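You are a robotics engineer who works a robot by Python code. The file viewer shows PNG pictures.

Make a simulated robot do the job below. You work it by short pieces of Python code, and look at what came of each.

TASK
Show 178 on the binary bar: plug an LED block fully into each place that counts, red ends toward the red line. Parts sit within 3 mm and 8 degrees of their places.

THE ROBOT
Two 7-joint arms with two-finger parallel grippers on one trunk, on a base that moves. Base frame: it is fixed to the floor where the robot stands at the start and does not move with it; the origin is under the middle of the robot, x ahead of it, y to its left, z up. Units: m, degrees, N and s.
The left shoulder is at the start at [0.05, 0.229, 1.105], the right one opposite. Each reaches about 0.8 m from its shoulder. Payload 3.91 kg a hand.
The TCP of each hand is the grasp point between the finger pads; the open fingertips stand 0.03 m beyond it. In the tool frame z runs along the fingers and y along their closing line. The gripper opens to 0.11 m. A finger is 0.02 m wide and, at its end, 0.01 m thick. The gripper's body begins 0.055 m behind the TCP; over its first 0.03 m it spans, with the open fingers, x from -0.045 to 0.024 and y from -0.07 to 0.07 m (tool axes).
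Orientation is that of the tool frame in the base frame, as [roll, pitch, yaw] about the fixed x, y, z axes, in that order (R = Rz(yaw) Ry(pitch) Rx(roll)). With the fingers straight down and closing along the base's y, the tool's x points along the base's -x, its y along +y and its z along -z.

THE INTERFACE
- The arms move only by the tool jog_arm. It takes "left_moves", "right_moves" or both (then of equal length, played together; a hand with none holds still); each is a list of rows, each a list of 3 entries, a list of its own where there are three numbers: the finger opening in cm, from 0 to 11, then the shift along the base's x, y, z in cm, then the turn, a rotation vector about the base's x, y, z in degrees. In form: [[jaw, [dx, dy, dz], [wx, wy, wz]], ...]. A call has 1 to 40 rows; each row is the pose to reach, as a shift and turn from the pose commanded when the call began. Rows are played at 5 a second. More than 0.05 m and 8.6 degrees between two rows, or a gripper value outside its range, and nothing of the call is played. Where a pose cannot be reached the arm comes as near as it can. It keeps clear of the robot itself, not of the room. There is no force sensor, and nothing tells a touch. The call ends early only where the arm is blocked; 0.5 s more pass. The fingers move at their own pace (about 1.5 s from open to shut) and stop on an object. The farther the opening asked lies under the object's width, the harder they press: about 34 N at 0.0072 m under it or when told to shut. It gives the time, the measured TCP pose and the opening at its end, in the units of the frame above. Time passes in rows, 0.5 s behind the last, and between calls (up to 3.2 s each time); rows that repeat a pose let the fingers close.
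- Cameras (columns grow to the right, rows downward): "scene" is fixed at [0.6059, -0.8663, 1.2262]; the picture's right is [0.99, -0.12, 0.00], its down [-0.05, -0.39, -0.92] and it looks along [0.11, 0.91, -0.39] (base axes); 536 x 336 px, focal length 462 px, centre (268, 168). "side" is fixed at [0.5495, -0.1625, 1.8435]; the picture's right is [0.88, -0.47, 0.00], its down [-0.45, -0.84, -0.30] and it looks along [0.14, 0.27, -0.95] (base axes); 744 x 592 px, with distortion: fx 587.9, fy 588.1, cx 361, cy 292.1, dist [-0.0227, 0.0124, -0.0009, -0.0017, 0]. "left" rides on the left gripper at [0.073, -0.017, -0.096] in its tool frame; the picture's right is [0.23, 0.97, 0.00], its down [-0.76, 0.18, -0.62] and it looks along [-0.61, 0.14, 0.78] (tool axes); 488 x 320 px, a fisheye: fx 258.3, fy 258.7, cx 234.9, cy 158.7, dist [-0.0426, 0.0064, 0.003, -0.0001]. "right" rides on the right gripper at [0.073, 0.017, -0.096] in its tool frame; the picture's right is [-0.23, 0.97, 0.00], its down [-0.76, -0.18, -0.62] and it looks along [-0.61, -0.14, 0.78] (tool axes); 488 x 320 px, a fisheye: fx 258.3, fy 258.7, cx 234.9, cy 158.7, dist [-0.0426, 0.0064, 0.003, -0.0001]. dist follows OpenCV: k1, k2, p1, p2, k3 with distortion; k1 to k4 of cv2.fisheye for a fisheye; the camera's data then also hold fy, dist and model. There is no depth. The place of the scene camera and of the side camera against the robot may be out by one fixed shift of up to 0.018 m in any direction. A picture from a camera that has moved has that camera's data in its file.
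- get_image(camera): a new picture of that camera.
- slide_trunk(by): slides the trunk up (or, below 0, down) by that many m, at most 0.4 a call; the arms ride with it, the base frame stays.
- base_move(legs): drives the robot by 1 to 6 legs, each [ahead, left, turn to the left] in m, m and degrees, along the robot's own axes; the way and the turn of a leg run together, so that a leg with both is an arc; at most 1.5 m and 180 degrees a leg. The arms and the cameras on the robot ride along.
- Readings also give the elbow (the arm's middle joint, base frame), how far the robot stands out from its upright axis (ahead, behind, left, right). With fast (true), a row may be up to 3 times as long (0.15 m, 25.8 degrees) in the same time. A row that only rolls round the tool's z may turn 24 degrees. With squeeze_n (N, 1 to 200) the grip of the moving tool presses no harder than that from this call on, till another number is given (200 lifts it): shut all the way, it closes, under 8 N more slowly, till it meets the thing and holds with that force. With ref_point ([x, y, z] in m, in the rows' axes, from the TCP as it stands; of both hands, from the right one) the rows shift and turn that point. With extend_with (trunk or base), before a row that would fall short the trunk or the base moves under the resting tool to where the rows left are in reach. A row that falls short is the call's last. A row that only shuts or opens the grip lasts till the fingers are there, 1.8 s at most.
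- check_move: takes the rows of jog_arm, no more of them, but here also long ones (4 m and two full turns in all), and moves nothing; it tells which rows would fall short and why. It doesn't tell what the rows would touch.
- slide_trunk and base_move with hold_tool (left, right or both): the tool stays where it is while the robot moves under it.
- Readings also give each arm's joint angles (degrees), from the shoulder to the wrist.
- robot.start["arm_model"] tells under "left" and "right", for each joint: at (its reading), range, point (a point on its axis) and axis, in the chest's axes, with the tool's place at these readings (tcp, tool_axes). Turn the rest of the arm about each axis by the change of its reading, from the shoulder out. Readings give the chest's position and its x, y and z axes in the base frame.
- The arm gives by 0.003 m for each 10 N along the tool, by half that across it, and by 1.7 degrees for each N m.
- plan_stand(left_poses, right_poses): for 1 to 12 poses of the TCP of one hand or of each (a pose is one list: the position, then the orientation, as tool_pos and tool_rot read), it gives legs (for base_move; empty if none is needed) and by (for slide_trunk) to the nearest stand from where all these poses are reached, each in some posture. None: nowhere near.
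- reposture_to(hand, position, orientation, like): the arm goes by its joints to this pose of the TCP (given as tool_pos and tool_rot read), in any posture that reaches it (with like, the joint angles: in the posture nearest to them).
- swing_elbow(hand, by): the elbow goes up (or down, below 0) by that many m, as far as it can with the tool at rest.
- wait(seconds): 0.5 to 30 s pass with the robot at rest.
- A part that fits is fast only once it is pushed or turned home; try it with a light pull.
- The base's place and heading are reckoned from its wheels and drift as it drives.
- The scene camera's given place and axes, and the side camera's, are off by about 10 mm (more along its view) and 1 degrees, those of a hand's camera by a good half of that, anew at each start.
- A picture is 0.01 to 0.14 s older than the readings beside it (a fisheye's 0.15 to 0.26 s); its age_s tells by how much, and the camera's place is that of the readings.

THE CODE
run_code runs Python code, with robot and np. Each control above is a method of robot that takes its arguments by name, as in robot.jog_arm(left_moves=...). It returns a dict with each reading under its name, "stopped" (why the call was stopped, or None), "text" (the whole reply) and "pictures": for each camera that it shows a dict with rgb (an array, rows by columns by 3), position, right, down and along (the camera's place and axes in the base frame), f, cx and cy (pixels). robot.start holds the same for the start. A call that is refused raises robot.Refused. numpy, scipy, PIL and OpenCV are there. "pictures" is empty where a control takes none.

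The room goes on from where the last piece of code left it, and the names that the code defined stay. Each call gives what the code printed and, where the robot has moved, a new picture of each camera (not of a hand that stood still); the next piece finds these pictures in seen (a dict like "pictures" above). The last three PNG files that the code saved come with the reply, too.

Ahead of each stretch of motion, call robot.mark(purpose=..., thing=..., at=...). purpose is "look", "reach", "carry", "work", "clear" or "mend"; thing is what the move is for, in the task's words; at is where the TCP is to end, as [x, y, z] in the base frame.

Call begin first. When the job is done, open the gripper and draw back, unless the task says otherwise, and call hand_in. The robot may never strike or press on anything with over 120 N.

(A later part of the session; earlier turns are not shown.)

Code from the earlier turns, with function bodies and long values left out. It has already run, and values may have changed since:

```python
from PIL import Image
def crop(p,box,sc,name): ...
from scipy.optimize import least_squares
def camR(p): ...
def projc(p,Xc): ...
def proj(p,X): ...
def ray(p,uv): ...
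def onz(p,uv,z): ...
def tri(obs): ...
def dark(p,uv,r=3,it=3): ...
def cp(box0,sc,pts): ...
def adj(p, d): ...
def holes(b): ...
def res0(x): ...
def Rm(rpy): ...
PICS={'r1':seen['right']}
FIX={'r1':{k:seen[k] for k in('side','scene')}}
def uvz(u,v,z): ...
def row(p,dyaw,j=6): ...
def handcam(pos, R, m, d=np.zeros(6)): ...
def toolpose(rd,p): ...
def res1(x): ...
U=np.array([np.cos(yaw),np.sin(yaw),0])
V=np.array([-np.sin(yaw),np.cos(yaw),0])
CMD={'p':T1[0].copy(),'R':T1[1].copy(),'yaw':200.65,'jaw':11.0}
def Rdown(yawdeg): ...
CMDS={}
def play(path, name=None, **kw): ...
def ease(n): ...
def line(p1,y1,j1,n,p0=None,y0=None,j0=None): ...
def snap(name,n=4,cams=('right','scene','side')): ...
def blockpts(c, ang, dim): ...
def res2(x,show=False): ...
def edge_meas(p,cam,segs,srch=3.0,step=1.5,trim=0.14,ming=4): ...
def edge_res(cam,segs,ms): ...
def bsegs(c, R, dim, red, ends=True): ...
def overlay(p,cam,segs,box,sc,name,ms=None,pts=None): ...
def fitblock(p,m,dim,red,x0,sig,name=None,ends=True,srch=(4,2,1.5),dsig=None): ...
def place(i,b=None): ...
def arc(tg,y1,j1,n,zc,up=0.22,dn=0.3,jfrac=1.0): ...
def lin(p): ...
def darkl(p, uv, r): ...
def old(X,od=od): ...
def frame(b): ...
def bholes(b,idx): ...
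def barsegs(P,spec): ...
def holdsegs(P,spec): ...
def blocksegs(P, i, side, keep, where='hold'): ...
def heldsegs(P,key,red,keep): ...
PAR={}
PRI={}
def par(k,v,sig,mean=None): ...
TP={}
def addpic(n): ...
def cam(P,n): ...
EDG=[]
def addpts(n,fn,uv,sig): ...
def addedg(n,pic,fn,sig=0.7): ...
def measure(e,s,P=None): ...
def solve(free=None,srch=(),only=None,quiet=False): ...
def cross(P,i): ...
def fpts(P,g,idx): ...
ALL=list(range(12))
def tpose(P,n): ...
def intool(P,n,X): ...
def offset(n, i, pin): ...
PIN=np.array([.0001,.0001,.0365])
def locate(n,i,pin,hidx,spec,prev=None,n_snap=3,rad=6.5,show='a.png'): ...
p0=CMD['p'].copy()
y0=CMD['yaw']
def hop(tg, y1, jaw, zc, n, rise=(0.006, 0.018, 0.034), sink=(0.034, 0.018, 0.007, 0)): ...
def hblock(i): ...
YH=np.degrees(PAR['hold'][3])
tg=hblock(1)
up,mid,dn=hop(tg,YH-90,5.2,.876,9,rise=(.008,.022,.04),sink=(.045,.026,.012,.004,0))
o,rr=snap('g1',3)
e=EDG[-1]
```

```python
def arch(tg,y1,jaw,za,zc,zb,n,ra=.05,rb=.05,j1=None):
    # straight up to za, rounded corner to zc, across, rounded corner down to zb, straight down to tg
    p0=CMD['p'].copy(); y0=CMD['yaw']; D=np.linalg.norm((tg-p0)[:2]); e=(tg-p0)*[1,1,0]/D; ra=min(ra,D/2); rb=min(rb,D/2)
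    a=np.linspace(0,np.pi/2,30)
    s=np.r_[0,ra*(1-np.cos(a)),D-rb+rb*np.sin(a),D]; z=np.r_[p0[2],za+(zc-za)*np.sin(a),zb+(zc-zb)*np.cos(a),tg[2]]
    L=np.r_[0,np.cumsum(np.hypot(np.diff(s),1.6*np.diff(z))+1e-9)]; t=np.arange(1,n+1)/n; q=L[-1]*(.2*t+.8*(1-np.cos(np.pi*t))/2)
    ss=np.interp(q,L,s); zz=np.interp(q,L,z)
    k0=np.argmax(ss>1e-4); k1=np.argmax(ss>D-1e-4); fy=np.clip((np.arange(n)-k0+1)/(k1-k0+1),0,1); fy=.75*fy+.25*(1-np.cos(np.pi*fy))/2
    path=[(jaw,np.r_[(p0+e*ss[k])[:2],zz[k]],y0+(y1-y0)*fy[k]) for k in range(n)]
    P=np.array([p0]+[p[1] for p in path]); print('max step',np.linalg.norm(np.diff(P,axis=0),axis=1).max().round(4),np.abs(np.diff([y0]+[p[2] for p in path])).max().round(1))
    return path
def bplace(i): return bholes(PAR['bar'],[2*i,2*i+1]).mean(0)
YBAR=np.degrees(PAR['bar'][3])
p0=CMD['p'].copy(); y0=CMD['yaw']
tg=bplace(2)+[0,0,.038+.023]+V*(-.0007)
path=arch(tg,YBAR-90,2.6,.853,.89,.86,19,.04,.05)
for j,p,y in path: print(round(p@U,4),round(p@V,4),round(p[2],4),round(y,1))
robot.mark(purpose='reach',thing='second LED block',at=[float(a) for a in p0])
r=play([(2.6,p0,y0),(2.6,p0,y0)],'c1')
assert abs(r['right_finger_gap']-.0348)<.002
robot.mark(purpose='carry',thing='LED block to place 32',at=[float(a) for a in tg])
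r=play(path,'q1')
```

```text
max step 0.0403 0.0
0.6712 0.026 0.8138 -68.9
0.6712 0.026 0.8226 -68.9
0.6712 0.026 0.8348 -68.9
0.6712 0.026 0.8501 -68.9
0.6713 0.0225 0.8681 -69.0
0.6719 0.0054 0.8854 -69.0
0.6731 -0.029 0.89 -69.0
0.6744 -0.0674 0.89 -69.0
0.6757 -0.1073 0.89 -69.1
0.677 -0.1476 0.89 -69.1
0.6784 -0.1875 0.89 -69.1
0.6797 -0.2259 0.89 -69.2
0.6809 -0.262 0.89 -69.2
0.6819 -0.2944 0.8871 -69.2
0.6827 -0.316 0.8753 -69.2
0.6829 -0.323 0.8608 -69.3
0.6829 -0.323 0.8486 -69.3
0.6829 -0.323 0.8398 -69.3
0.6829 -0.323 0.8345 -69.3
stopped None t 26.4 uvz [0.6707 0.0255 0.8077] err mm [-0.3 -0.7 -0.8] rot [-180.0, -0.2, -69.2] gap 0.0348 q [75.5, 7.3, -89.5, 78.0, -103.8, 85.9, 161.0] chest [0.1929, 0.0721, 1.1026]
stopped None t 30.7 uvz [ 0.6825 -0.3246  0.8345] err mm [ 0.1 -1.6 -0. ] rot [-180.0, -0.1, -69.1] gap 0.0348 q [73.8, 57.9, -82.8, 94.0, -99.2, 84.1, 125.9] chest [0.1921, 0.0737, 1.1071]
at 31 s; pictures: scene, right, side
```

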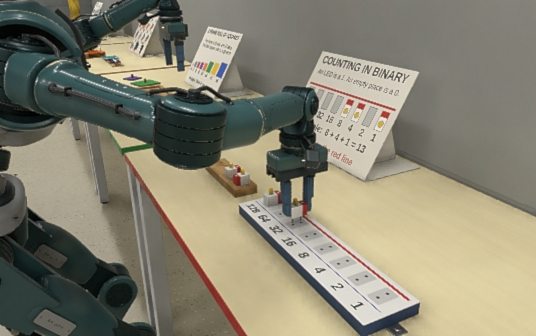

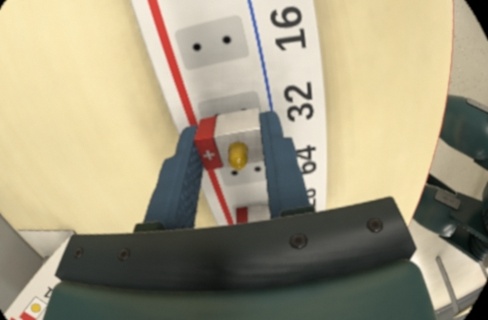

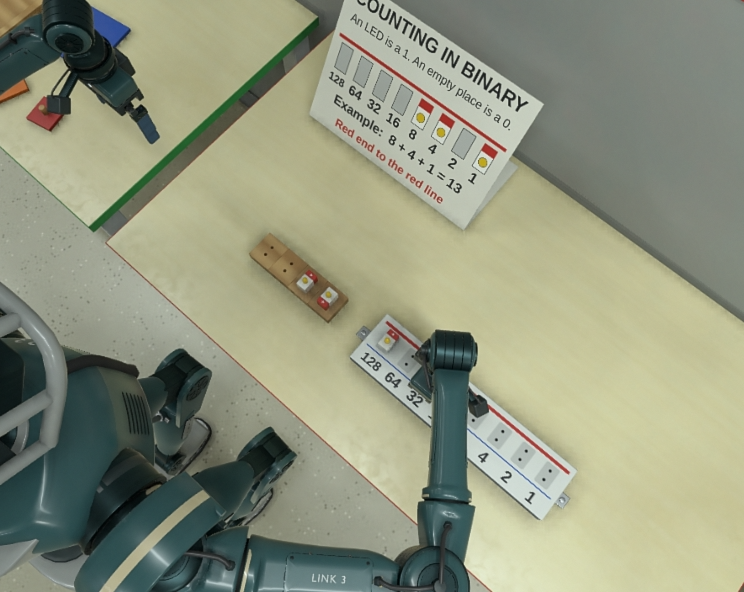

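```python
PIN0=np.array([0,-.00015,.0375])
d,dy=locate('q1',2,PIN0,[6,7],[('+v',3),('-v',3),('u',3),('-v',2),('red',(-.166,-.11))])
def heldfit(n,z,red=-1,keep=[0,1,2,3,4,6,7,8,10],sz=.0001):
    ct=cam(PAR,'tool'); x=np.r_[0,0,z,0,0,0]; pri=x.copy(); sig=np.array([.003,.003,sz,.002,.004,.004])
    mk=lambda x:heldsegs({'h':x,'dim':PAR['dim']},'h',red,keep)
    for s in(3.5,2,1.5):
        ms=edge_meas(lin(PICS[n]),ct,mk(x),s,ming=1.0)
        x=least_squares(lambda x:np.r_[edge_res(ct,mk(x),ms)/0.5,(x-pri)/sig],x,x_scale=0.001,loss='soft_l1').x
    e=edge_res(ct,mk(x),ms); ids=np.array([q[0] for q in ms])
    print(n,(x[:3]*1000).round(2),np.degrees(x[3:]).round(2),[float(e[ids==i].mean().round(2)) for i in np.unique(ids)]); return x
for n in('q0','i0','s0','c1','q1'): heldfit(n,.0375)
for n in('q0','i0','q1'): heldfit(n,.0375,sz=.003)
Image.fromarray(np.hstack([np.array(crop(PICS[n],(180,85,280,185),7,'b.png')) for n in('q0','q1')])).save('b.png')
crop(FIX['q1']['scene'],(270,185,330,245),14,'c.png')
```

```text
hole shift px [[-1.4, 2.1], [-1.6, 2.4]]
chi2 20.151747463459863 181
d_q1 [-0.46 -1.08 -1.24  0.58  0.85 -4.35] +- [0.16 0.15 0.29 1.95 1.94 2.38]
q1 needs du,dv,dz mm [  1.88   2.56 -22.21] dyaw 0.07 tilt [ 0.01 -0.07]
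q0 [-0.16 -0.28 37.37] [-0.02  0.82  0.05] [0.14, 0.09, -0.11, -0.03, -0.58, -0.22, -0.01, -0.08, 0.56]
i0 [-0.08 -0.24 37.29] [-0.02  0.97  0.1 ] [0.17, 0.07, -0.11, -0.04, -0.58, -0.23, -0.03, -0.1, 0.56]
s0 [-0.18 -0.32 37.34] [0.   1.05 0.1 ] [0.21, 0.03, -0.32, -0.01, -0.47, -0.17, 0.04, -0.34, 0.58]
c1 [-0.99 -0.25 37.47] [-0.04  0.59  0.08] [0.16, 0.05, -0.06, -0.06, -0.14, -0.12, -0.01, 0.05, 0.25]
q1 [-0.94 -0.17 37.46] [-0.02  0.58  0.02] [0.28, 0.05, -0.16, -0.02, -0.28, -0.15, 0.0, 0.04, 0.19]
q0 [ 0.64  0.09 35.73] [-0.03  0.46  0.01] [0.11, 0.05, -0.09, -0.05, -0.03, -0.2, 0.08, 0.15, 0.02]
i0 [ 0.71  0.12 35.67] [-0.04  0.58  0.03] [0.16, 0.04, -0.09, -0.06, -0.01, -0.21, 0.07, 0.12, 0.03]
q1 [-0.59 -0.02 36.76] [-0.02  0.45  0.  ] [0.26, 0.02, -0.16, -0.03, -0.05, -0.12, 0.06, 0.08, -0.03]
at 31 s; pictures: a.png, b.png, c.png
```

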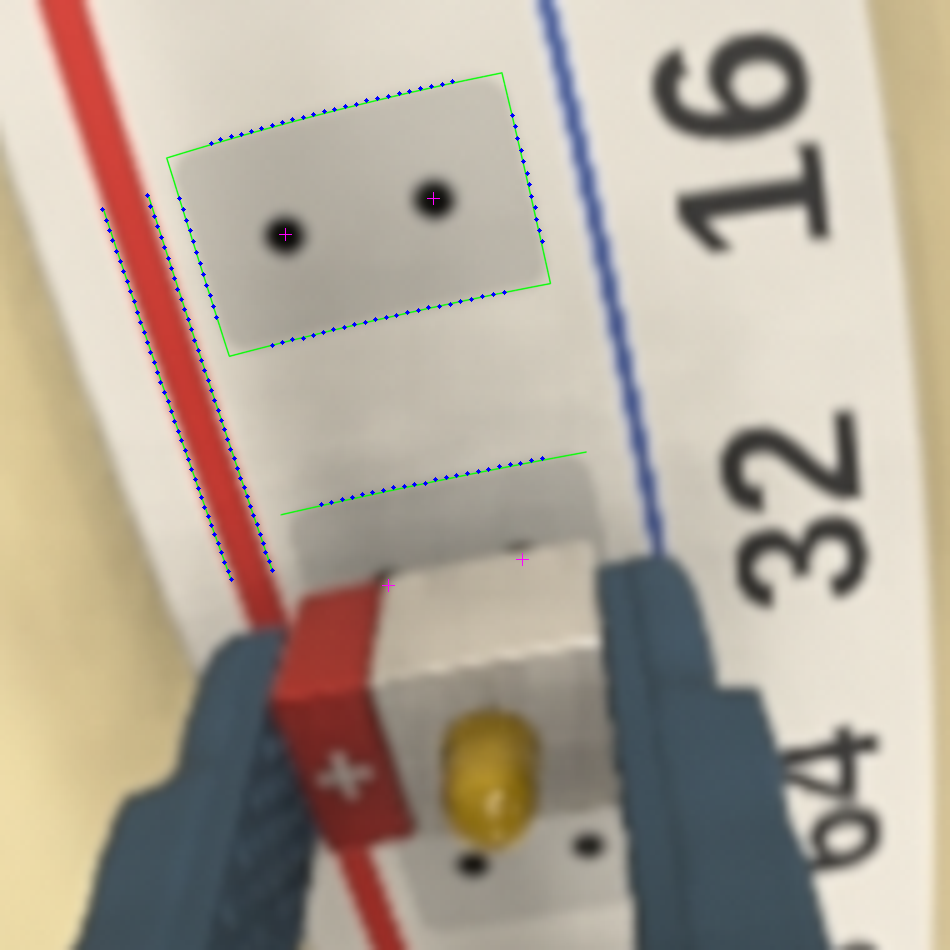

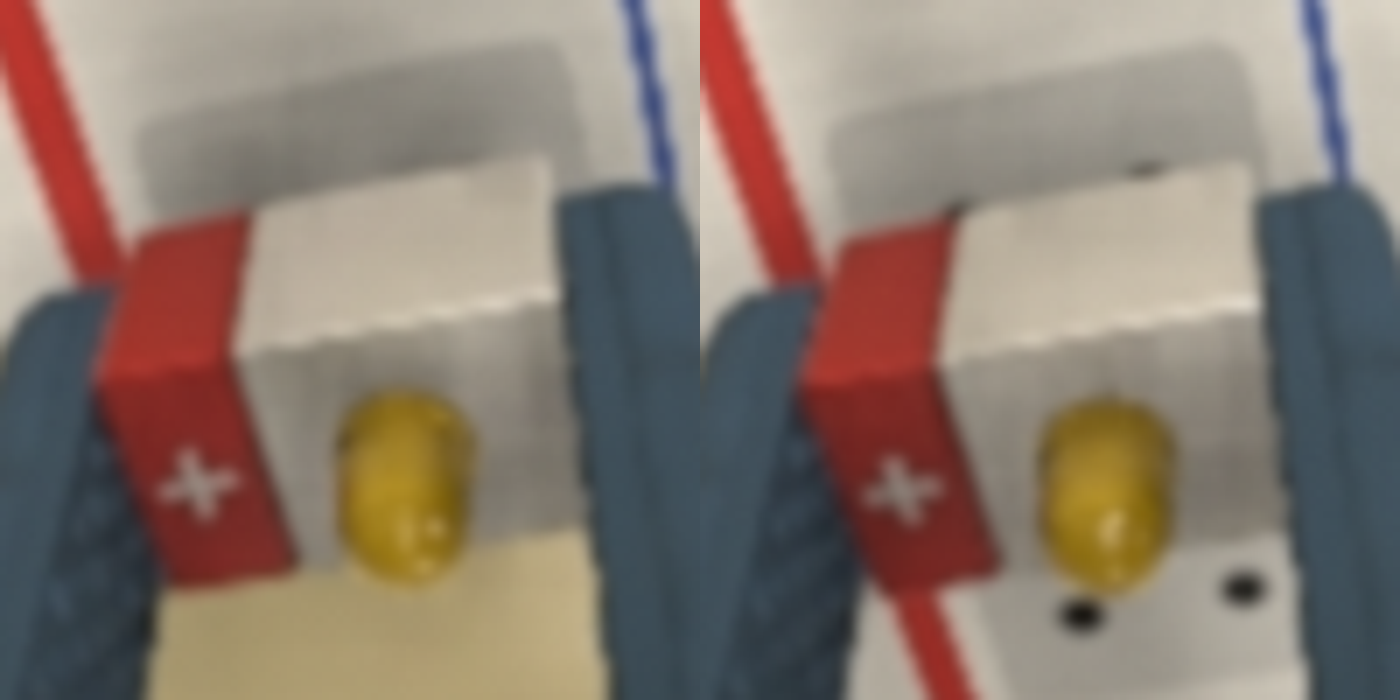

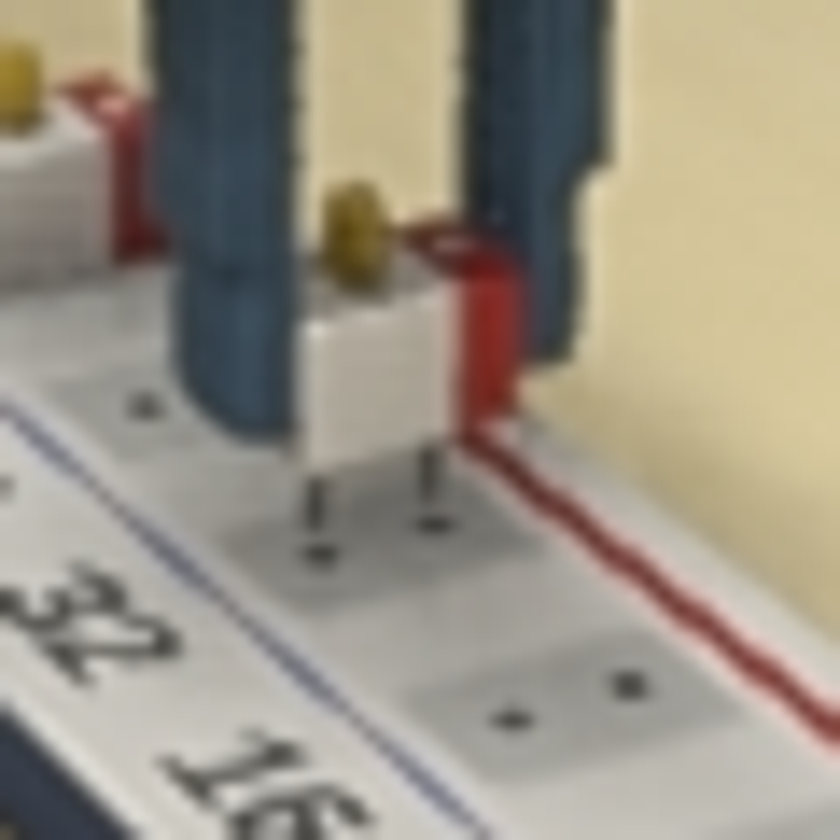

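```python
PIN1=np.array([-.0011,-.0001,.0382])
d,dy=offset('q1',2,PIN1)
p0=CMD['p'].copy(); y0=CMD['yaw']; tg=p0+d*[1,1,0]+[0,0,-.002]
robot.mark(purpose='carry',thing='LED block to place 32',at=[float(a) for a in tg])
r=play([(2.6,p0+(tg-p0)*s,y0) for s in(.6,1)],'q1b')
d,dy=locate('q1b',2,PIN1,[6,7],[('+v',3),('-v',3),('u',3),('-v',2),('red',(-.166,-.11))],'q1',show=None)
crop(FIX['q1b']['scene'],(270,185,330,245),14,'c.png');
```

```text
q1 needs du,dv,dz mm [  1.93   1.46 -21.51] dyaw 0.07 tilt [ 0.01 -0.07]
stopped None t 31.6 uvz [ 0.6836 -0.3219  0.8316] err mm [-1.1 -0.7 -0.9] rot [179.9, -0.2, -69.2] gap 0.0348 q [73.6, 57.3, -82.9, 93.5, -99.3, 84.0, 126.0] chest [0.1921, 0.0737, 1.1071]
hole shift px [[2.1, -0.9], [2.0, -1.0]]
chi2 20.544122517017446 185
d_q1b [ 0.49 -0.43 -0.15  0.81  0.5  -3.21] +- [0.16 0.15 0.28 1.95 1.95 2.34]
q1b needs du,dv,dz mm [ -0.34  -0.49 -19.54] dyaw 0.06 tilt [ 0.02 -0.14]
at 32 s; pictures: scene, side, c.png
```

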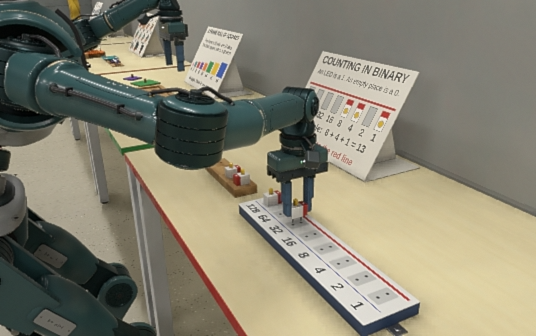

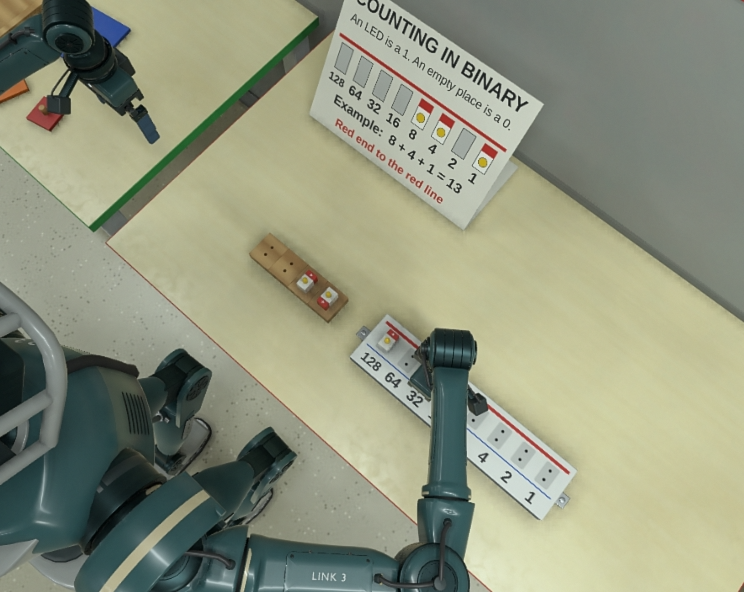

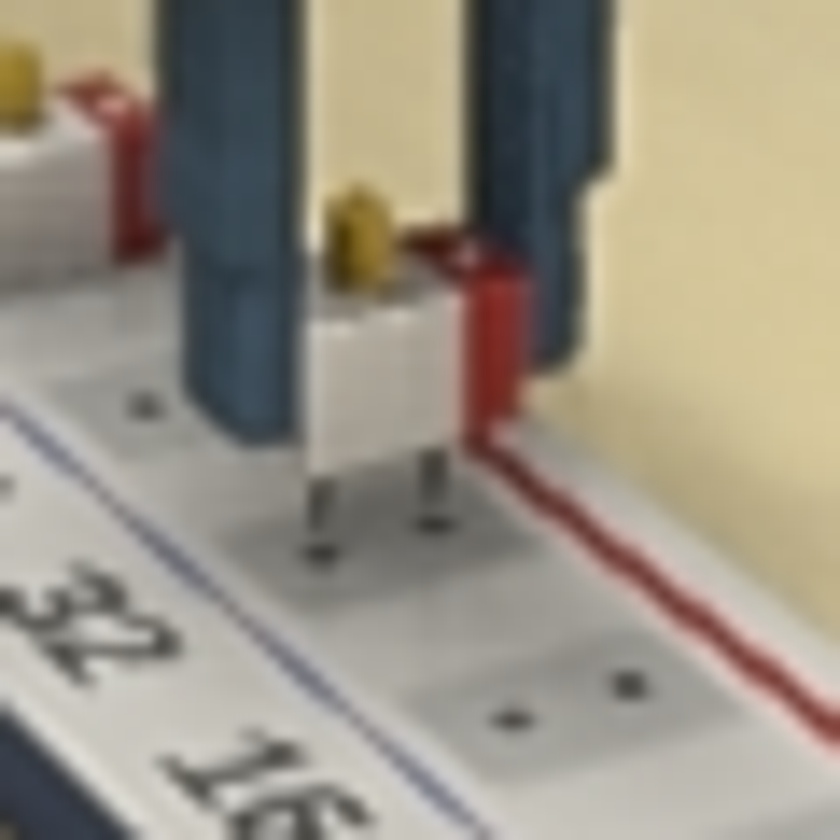

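```python
def spec(i,s=-1):
    # printed features seen on the camera's side (s=-1: camera towards the low places)
    j=i-s; v=-.052*i
    return [2*j,2*j+1],[('+v',j),('-v',j),('u',j),('red',(v+s*.062,v+s*.012))]
def insert(tag,i,pin,d,prev,label,s=-1,red=-1,gain=.6):
    p0=CMD['p'].copy(); y0=CMD['yaw']; p1=p0+d*[gain,gain,0]; gap=-d[2]; h=gap-.0105
    robot.mark(purpose='work',thing='LED block into place '+label,at=[float(a) for a in p1+[0,0,-gap]])
    play([(2.6,p1+[0,0,-h*k],y0) for k in(.12,.35,.65,1)],'i'+tag)
    d2,_=locate('i'+tag,i,pin,*spec(i,s),prev,show=None); x=heldfit('i'+tag,pin[2],red)
    if -d2[2]>.0125 or np.hypot(*d2[:2])>.0016 or abs(x[0]-pin[0])>.0008:
        print('not pressed: check'); return d2
    p0=CMD['p'].copy(); p1=p0+d2*[.6,.6,0]; g=-d2[2]+.008
    play([(2.6,p1+[0,0,-g*k],y0) for k in(.2,.42,.62,.8,.93,1)],'s'+tag)
    d3,_=locate('s'+tag,i,pin,*spec(i,s),'i'+tag); heldfit('s'+tag,pin[2],red); return d3
d=insert('1',2,PIN1,d,'q1b','32')
crop(robot.get_image(camera='scene')['pictures']['scene'],(255,180,330,245),12,'c.png');
```

```text
stopped None t 32.7 uvz [ 0.6839 -0.3223  0.8245] err mm [-0.5 -0.7  1. ] rot [179.9, -0.2, -69.1] gap 0.0348 q [72.8, 57.1, -83.1, 93.0, -99.9, 83.0, 125.8] chest [0.1921, 0.0737, 1.1071]
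hole shift px [[-1.5, -0.1], [-1.6, 0.1]]
chi2 13.746344214761148 161
d_i1 [-0.3  -0.18 -0.95  0.27  0.01 -5.39] +- [0.16 0.14 0.3  1.97 1.97 2.54]
i1 needs du,dv,dz mm [ -0.05  -0.42 -11.65] dyaw 0.14 tilt [-0.01 -0.17]
i1 [-1.17 -0.28 38.09] [-0.03  1.    0.06] [0.23, 0.07, -0.13, -0.03, -0.53, -0.19, -0.06, 0.01, 0.44]
stopped None t 34.0 uvz [ 0.6828 -0.3227  0.8142] err mm [-1.4 -1.1 10.4] rot [-179.9, -0.2, -69.1] gap 0.0348 q [71.5, 56.6, -83.4, 92.0, -100.6, 81.6, 125.5] chest [0.1898, 0.0726, 1.1074]
hole shift px [[0.6, 0.8], [0.3, 0.7]]
chi2 19.158135044525164 172
d_s1 [ 0.04 -0.26 -1.74  0.52  0.03 -5.1 ] +- [0.14 0.12 0.26 1.96 1.96 2.37]
s1 needs du,dv,dz mm [ 0.06 -0.2   0.3 ] dyaw 0.11 tilt [ 0.15 -0.14]
s1 [-1.42 -0.33 38.05] [-0.01  0.63  0.22] [0.48, -0.09, -0.18, -0.01, -0.47, -0.29, 0.0, -0.14, 0.63]
at 34 s; pictures: scene, right, side, a.png, c.png
```

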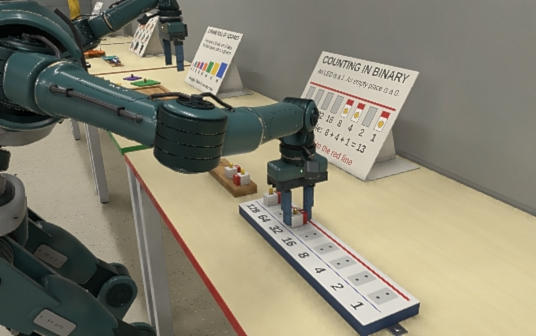

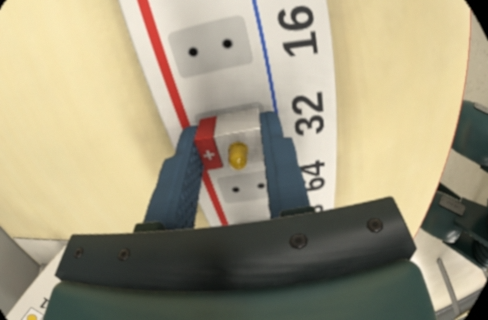

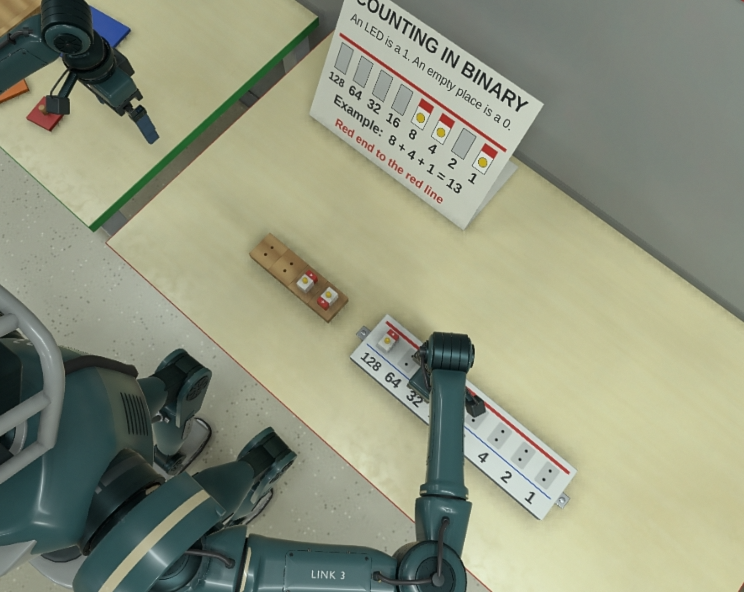

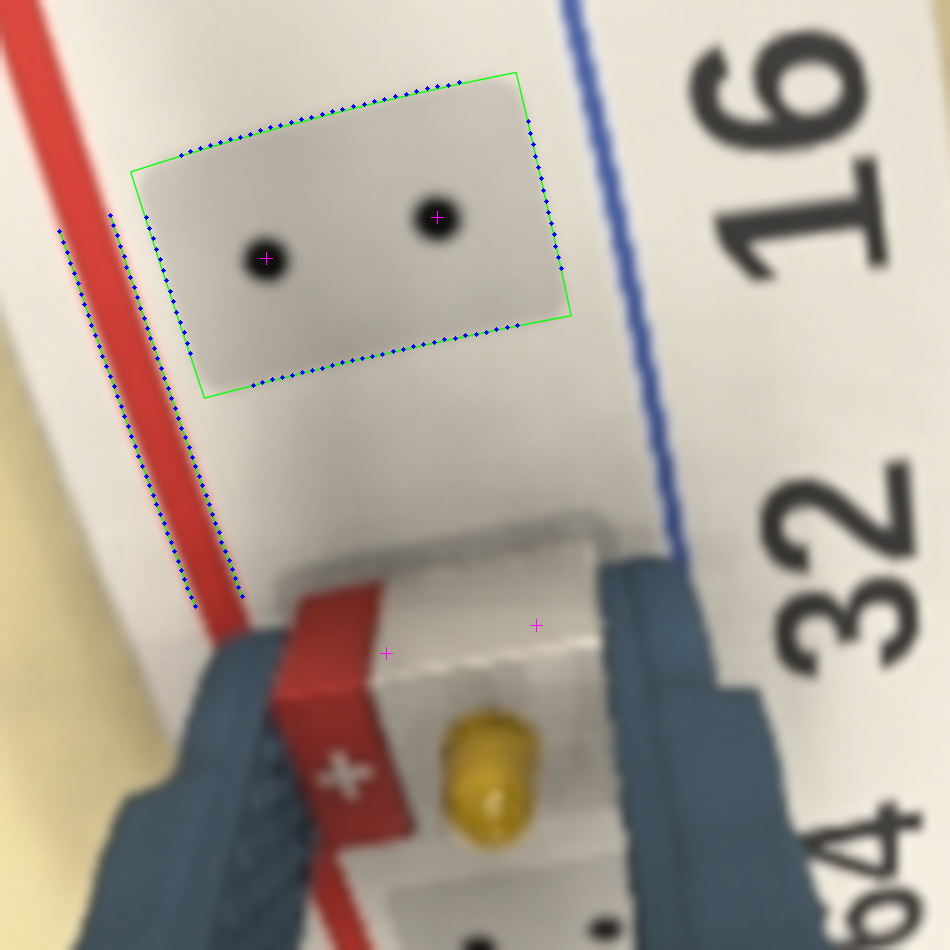

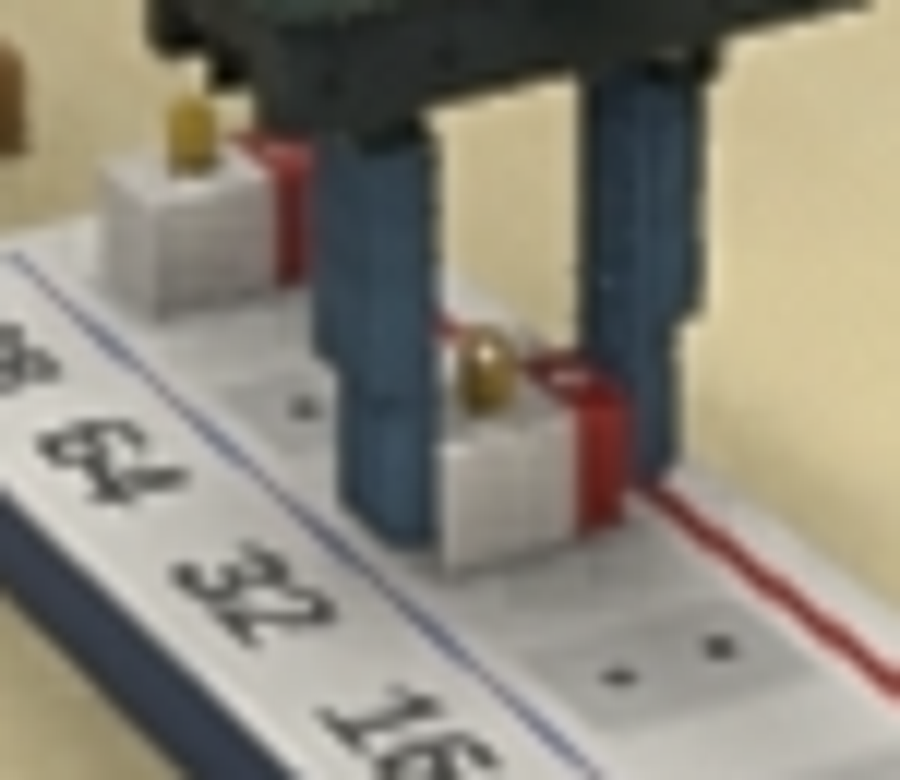

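```python
def pull(tag,i,pin,label,back,s=-1,red=-1):
    p0=CMD['p'].copy(); y0=CMD['yaw']; tg=p0+[0,0,back]
    robot.mark(purpose='work',thing='light pull on LED block in place '+label,at=[float(a) for a in tg])
    play([(2.6,p0+(tg-p0)*k,y0) for k in(.4,.8,1)],'t'+tag); print('cmd z',tg[2])
    d,_=locate('t'+tag,i,pin,*spec(i,s),'s'+tag,show=None); heldfit('t'+tag,pin[2],red); return d
d=pull('1',2,PIN1,'32',.0077+.0035)
```

```text
stopped None t 34.8 uvz [ 0.6828 -0.3227  0.8142] err mm [-1.4 -1.1 -0.8] rot [-179.9, -0.3, -69.1] gap 0.0348 q [71.6, 56.8, -83.3, 92.4, -100.6, 81.8, 125.6] chest [0.1927, 0.0724, 1.1061]
cmd z 0.8150331649061054
hole shift px [[-0.9, -1.1], [-1.1, -1.0]]
chi2 20.322787493353257 173
d_t1 [-0.54  0.48 -1.95  0.65  0.21 -5.48] +- [0.14 0.12 0.25 1.96 1.96 2.37]
t1 needs du,dv,dz mm [ 0.04 -0.2   0.41] dyaw 0.12 tilt [ 0.15 -0.22]
t1 [-1.48 -0.34 38.06] [-0.01  0.57  0.24] [0.56, -0.1, -0.11, -0.03, -0.43, -0.29, 0.01, -0.15, 0.55]
at 35 s; pictures: scene, side
```

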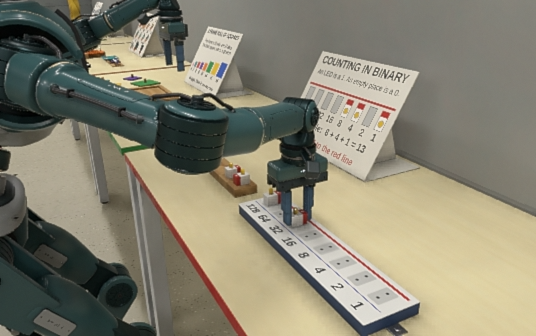

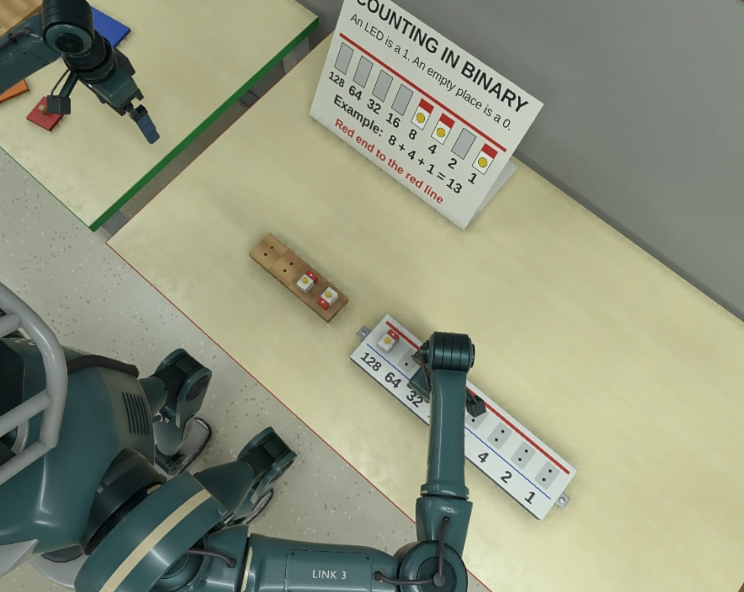

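```python
def bias(n):
    b=tpose(PAR,n)[0]-CMDS[n]['p']; return np.array([b@U,b@V,b[2]])*1000
for n in('h0','g0','l0','p0','q0','i0','g1','q1','q1b','i1'): print(n,bias(n).round(1))
robot.mark(purpose='clear',thing='LED block in place 32',at=[float(a) for a in CMD['p']])
r=play([(5.2,CMD['p'].copy(),CMD['yaw'])])
tg=hblock(2)+V*.0008+U*.0005; tg[2]=.8085
robot.mark(purpose='reach',thing='third LED block',at=[float(a) for a in tg])
r=play(arch(tg,YH-90,5.2,.845,.875,.848,17,.04,.04),'g2')
def gcheck(n,i,side,extra):
    o,rr=snap(n,3); addpic(n); PRI['d_'+n]=(np.zeros(6),np.array([.001]*3+[.002,.002,.008]))
    addedg(n,PICS[n],lambda P:blocksegs(P,i,side,ALL)+extra(P))
    solve(['d_'+n],srch=(4,2.5,1.5),only=lambda k,e:k==n); e=EDG[-1]; e['done']=True
    overlay(e['pic'],cam(PAR,n),e['fn'](PAR),(140,0,330,235),4,'a.png',e['ms'])
    print('holes in tool',intool(PAR,n,bholes(PAR['hold'],[2*i,2*i+1]))*1000)
gcheck('g2',2,-1,lambda P:holdsegs(P,[('-u',-.16,-.117),('+u',-.16,-.112),('+u',-.072,-.02)])+blocksegs(P,3,-1,[2,3,4,5,7,9,11]))
```

```text
h0 [ 0.2 -1.1 -1.4]
g0 [-0.5 -1.  -0.5]
l0 [-0.1 -0.9 -1.5]
p0 [-0.4  0.2  0.7]
q0 [-0.4 -0.8 -1.2]
i0 [-0.9 -0.9 -0.5]
g1 [-0.7 -0.7  0.8]
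q1 [-2.  -1.8 -1.3]
q1b [-1.7 -1.3 -1.3]
i1 [-1.7 -1.  -0.1]
stopped None t 35.6 uvz [ 0.685  -0.3233  0.8147] err mm [ 0.8 -0.9 -0.3] rot [-180.0, 0.0, -69.3] gap 0.052 q [71.8, 56.8, -83.2, 92.2, -100.4, 82.0, 125.5] chest [0.1927, 0.0724, 1.1065]
max step 0.0396 0.0
stopped None t 39.4 uvz [ 0.6708 -0.0257  0.8077] err mm [-0.9 -0.9 -0.8] rot [-180.0, 0.0, -69.3] gap 0.052 q [73.9, 16.2, -88.0, 85.1, -105.2, 86.4, 159.0] chest [0.1927, 0.0724, 1.1063]
chi2 130.84624800865447 273
d_g2 [ 0.54  0.95  0.76  2.15 -4.64  0.67] +- [0.07 0.1  0.16 1.71 1.64 1.24]
holes in tool [[-0.169   9.3887 37.118 ]
 [-0.2406 -9.6109 37.2104]]
at 39 s; pictures: scene, right, side, a.png
```

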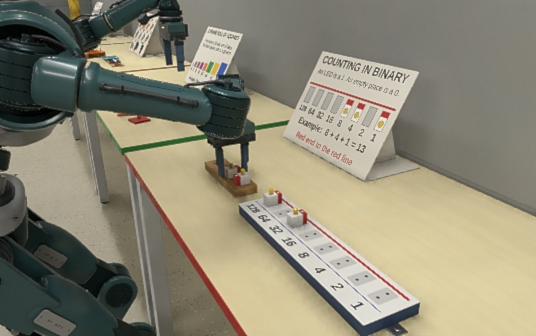

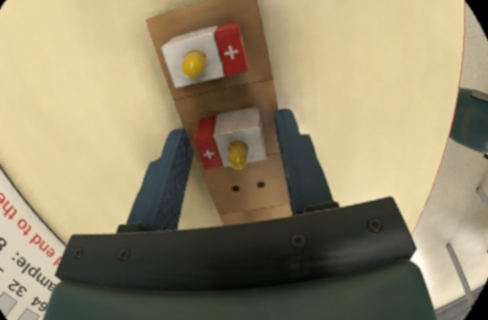

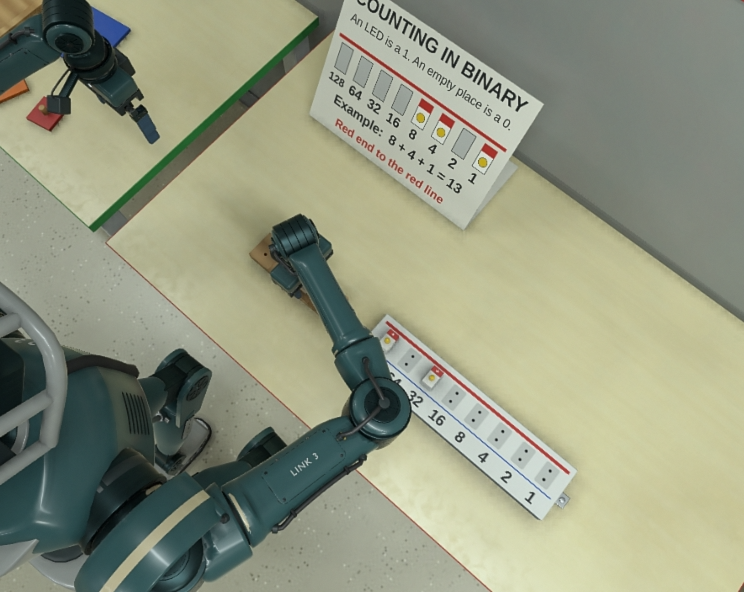

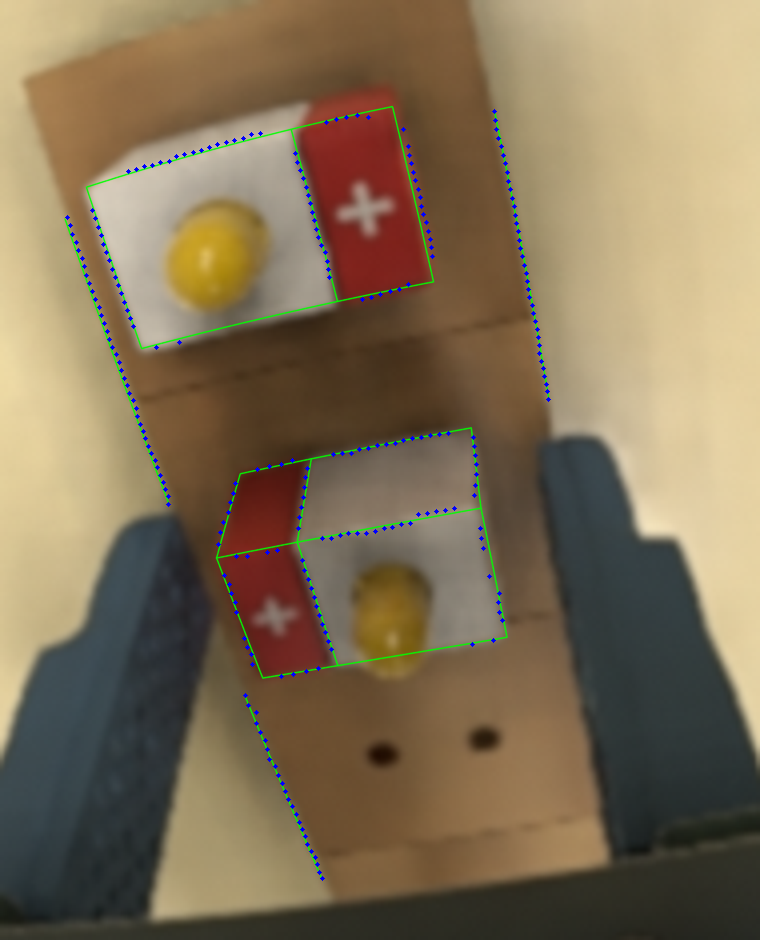

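```python
p0=CMD['p'].copy(); y0=CMD['yaw']
tg=bplace(3)+[0,0,.0375+.0215]+V*(.0015-.0006)+U*.0018
path=arch(tg,YBAR-90,2.6,.853,.89,.862,19,.04,.035)
robot.mark(purpose='reach',thing='third LED block',at=[float(a) for a in p0])
r=play([(2.6,p0,y0),(2.6,p0,y0)],'c2')
assert abs(r['right_finger_gap']-.0348)<.002
robot.mark(purpose='carry',thing='LED block to place 16',at=[float(a) for a in tg])
r=play(path,'q2')
hi,sp=spec(3); d,dy=locate('q2',3,PIN0,hi,sp+[('-v',3)])
for n in('c2','q2'): heldfit(n,.0375); heldfit(n,.0375,sz=.003)
crop(FIX['q2']['scene'],(280,195,340,255),14,'c.png');
```

```text
max step 0.0409 0.0
stopped None t 40.4 uvz [ 0.6708 -0.0257  0.8076] err mm [-0.9 -0.9 -0.9] rot [-180.0, 0.0, -69.3] gap 0.035 q [73.9, 16.2, -88.0, 85.1, -105.2, 86.4, 159.0] chest [0.1927, 0.0724, 1.1063]
stopped None t 44.6 uvz [ 0.6845 -0.374   0.8322] err mm [ 0.1 -0.6 -0.3] rot [-180.0, -0.1, -69.2] gap 0.035 q [73.5, 61.8, -82.6, 89.8, -97.8, 82.8, 117.8] chest [0.1927, 0.0724, 1.1063]
hole shift px [[-1.3, 1.4], [-1.4, 1.6]]
chi2 16.20224345746598 177
d_q2 [-0.5  -0.84 -0.12  0.56  0.55 -3.87] +- [0.17 0.15 0.28 1.96 1.95 2.59]
q2 needs du,dv,dz mm [ -0.34   0.35 -21.2 ] dyaw 0.09 tilt [ 0.   -0.11]
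c2 [-0.65 -0.29 37.43] [-0.04  0.94  0.13] [0.27, 0.03, -0.06, -0.07, -0.35, -0.12, -0.0, -0.08, 0.39]
c2 [-0.05 -0.01 36.2 ] [-0.05  0.65  0.08] [0.26, 0.01, -0.05, -0.08, 0.08, -0.13, 0.05, 0.08, -0.04]
q2 [-0.66 -0.25 37.43] [0.   0.8  0.02] [0.17, 0.02, -0.13, -0.04, -0.23, -0.13, 0.03, -0.19, 0.37]
q2 [-0.18 -0.03 36.46] [-0.01  0.58 -0.01] [0.16, -0.0, -0.13, -0.05, 0.1, -0.11, 0.09, -0.05, 0.05]
at 45 s; pictures: scene, right, side, a.png, c.png
```

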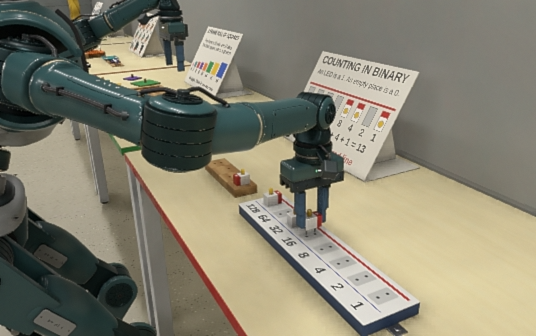

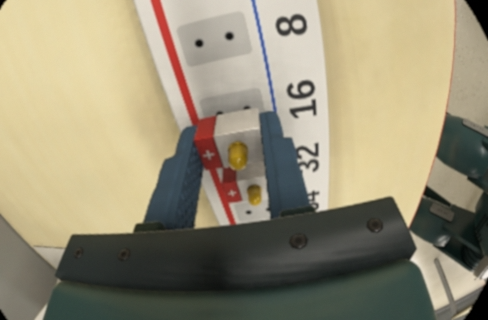

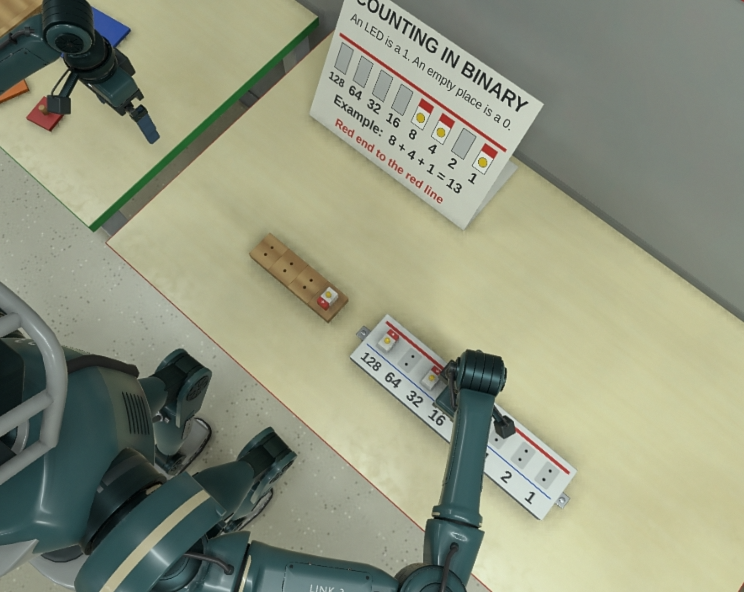

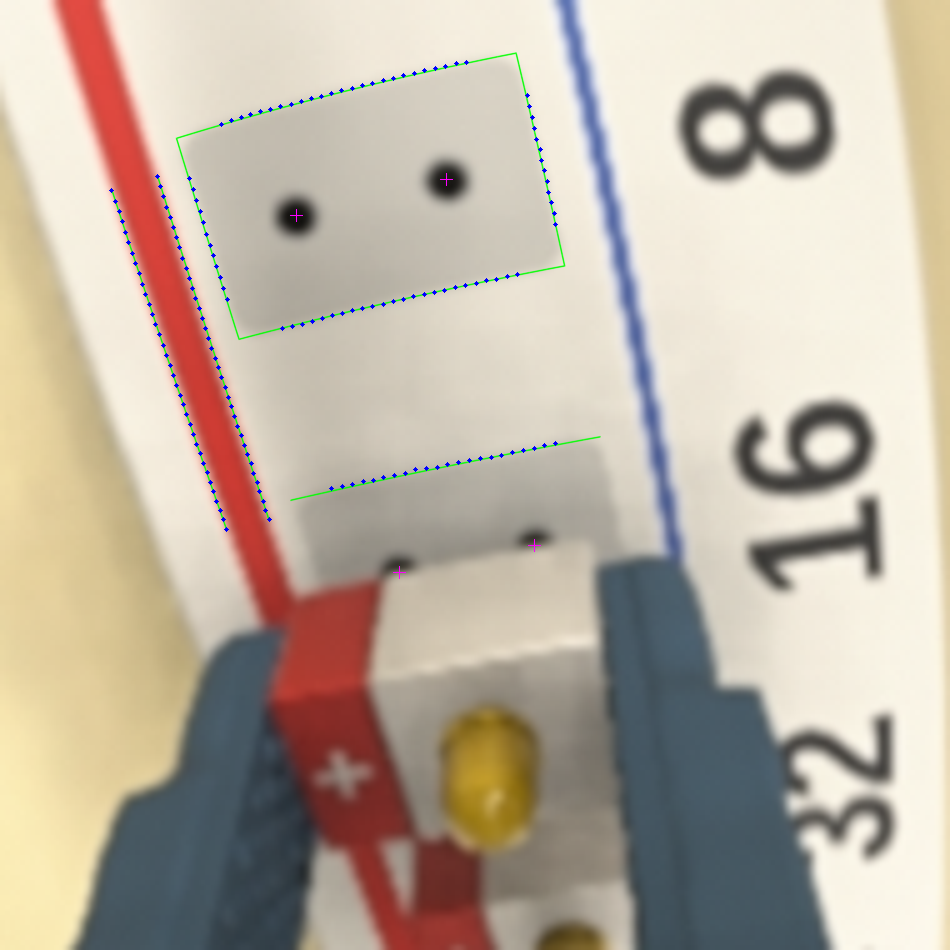

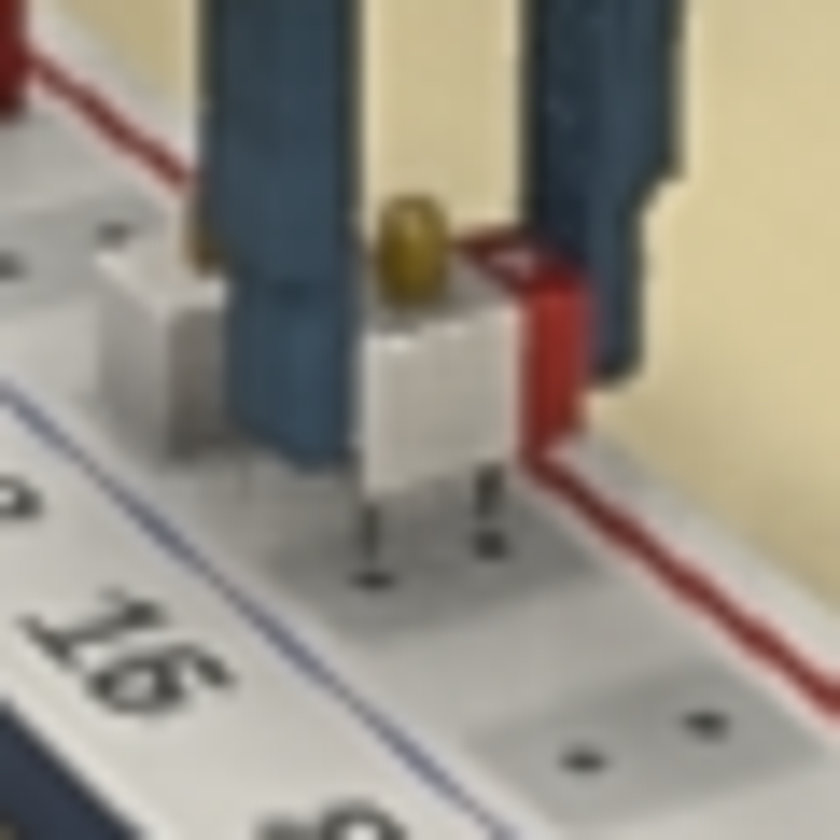

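```python
PIN2=np.array([-.0006,-.00015,.0378])
d,dy=offset('q2',3,PIN2)
d=insert('2',3,PIN2,d,'q2','16')
crop(robot.get_image(camera='scene')['pictures']['scene'],(255,180,345,255),11,'c.png');
```

```text
q2 needs du,dv,dz mm [ -0.34  -0.25 -20.9 ] dyaw 0.09 tilt [ 0.   -0.11]
stopped None t 45.9 uvz [ 0.6838 -0.3741  0.8224] err mm [-0.4 -0.7  0.3] rot [179.9, -0.1, -69.2] gap 0.035 q [72.5, 61.5, -83.0, 89.2, -98.3, 81.6, 117.6] chest [0.1927, 0.0724, 1.1063]
hole shift px [[0.2, 0.5], [-0.2, 0.7]]
chi2 18.53101628797799 164
d_i2 [-0.27 -0.65 -1.92  0.29  0.05 -5.76] +- [0.16 0.14 0.28 1.97 1.97 2.5 ]
i2 needs du,dv,dz mm [ 0.16 -0.16 -9.12] dyaw 0.16 tilt [-0.04 -0.12]
i2 [-0.75 -0.29 37.66] [0.   0.96 0.09] [0.26, 0.01, -0.16, -0.03, -0.35, -0.2, -0.03, -0.17, 0.5]
stopped None t 47.3 uvz [ 0.6833 -0.3744  0.8119] err mm [-0.8 -1.1  6.9] rot [-180.0, -0.2, -69.2] gap 0.035 q [71.3, 61.0, -83.1, 88.2, -98.8, 80.3, 117.3] chest [0.1913, 0.0722, 1.1055]
hole shift px [[0.4, -0.4], [0.6, -0.5]]
chi2 16.904511228434746 173
d_s2 [-0.16 -0.46 -0.94  0.37 -0.11 -5.3 ] +- [0.14 0.12 0.25 1.96 1.96 2.36]
s2 needs du,dv,dz mm [ 0.   -0.09  0.27] dyaw 0.17 tilt [ 0.09 -0.12]
s2 [-1.01 -0.31 37.65] [0.01 0.63 0.09] [0.58, -0.16, -0.12, -0.04, -0.44, -0.23, 0.02, -0.24, 0.55]
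at 47 s; pictures: scene, right, side, a.png, c.png
```

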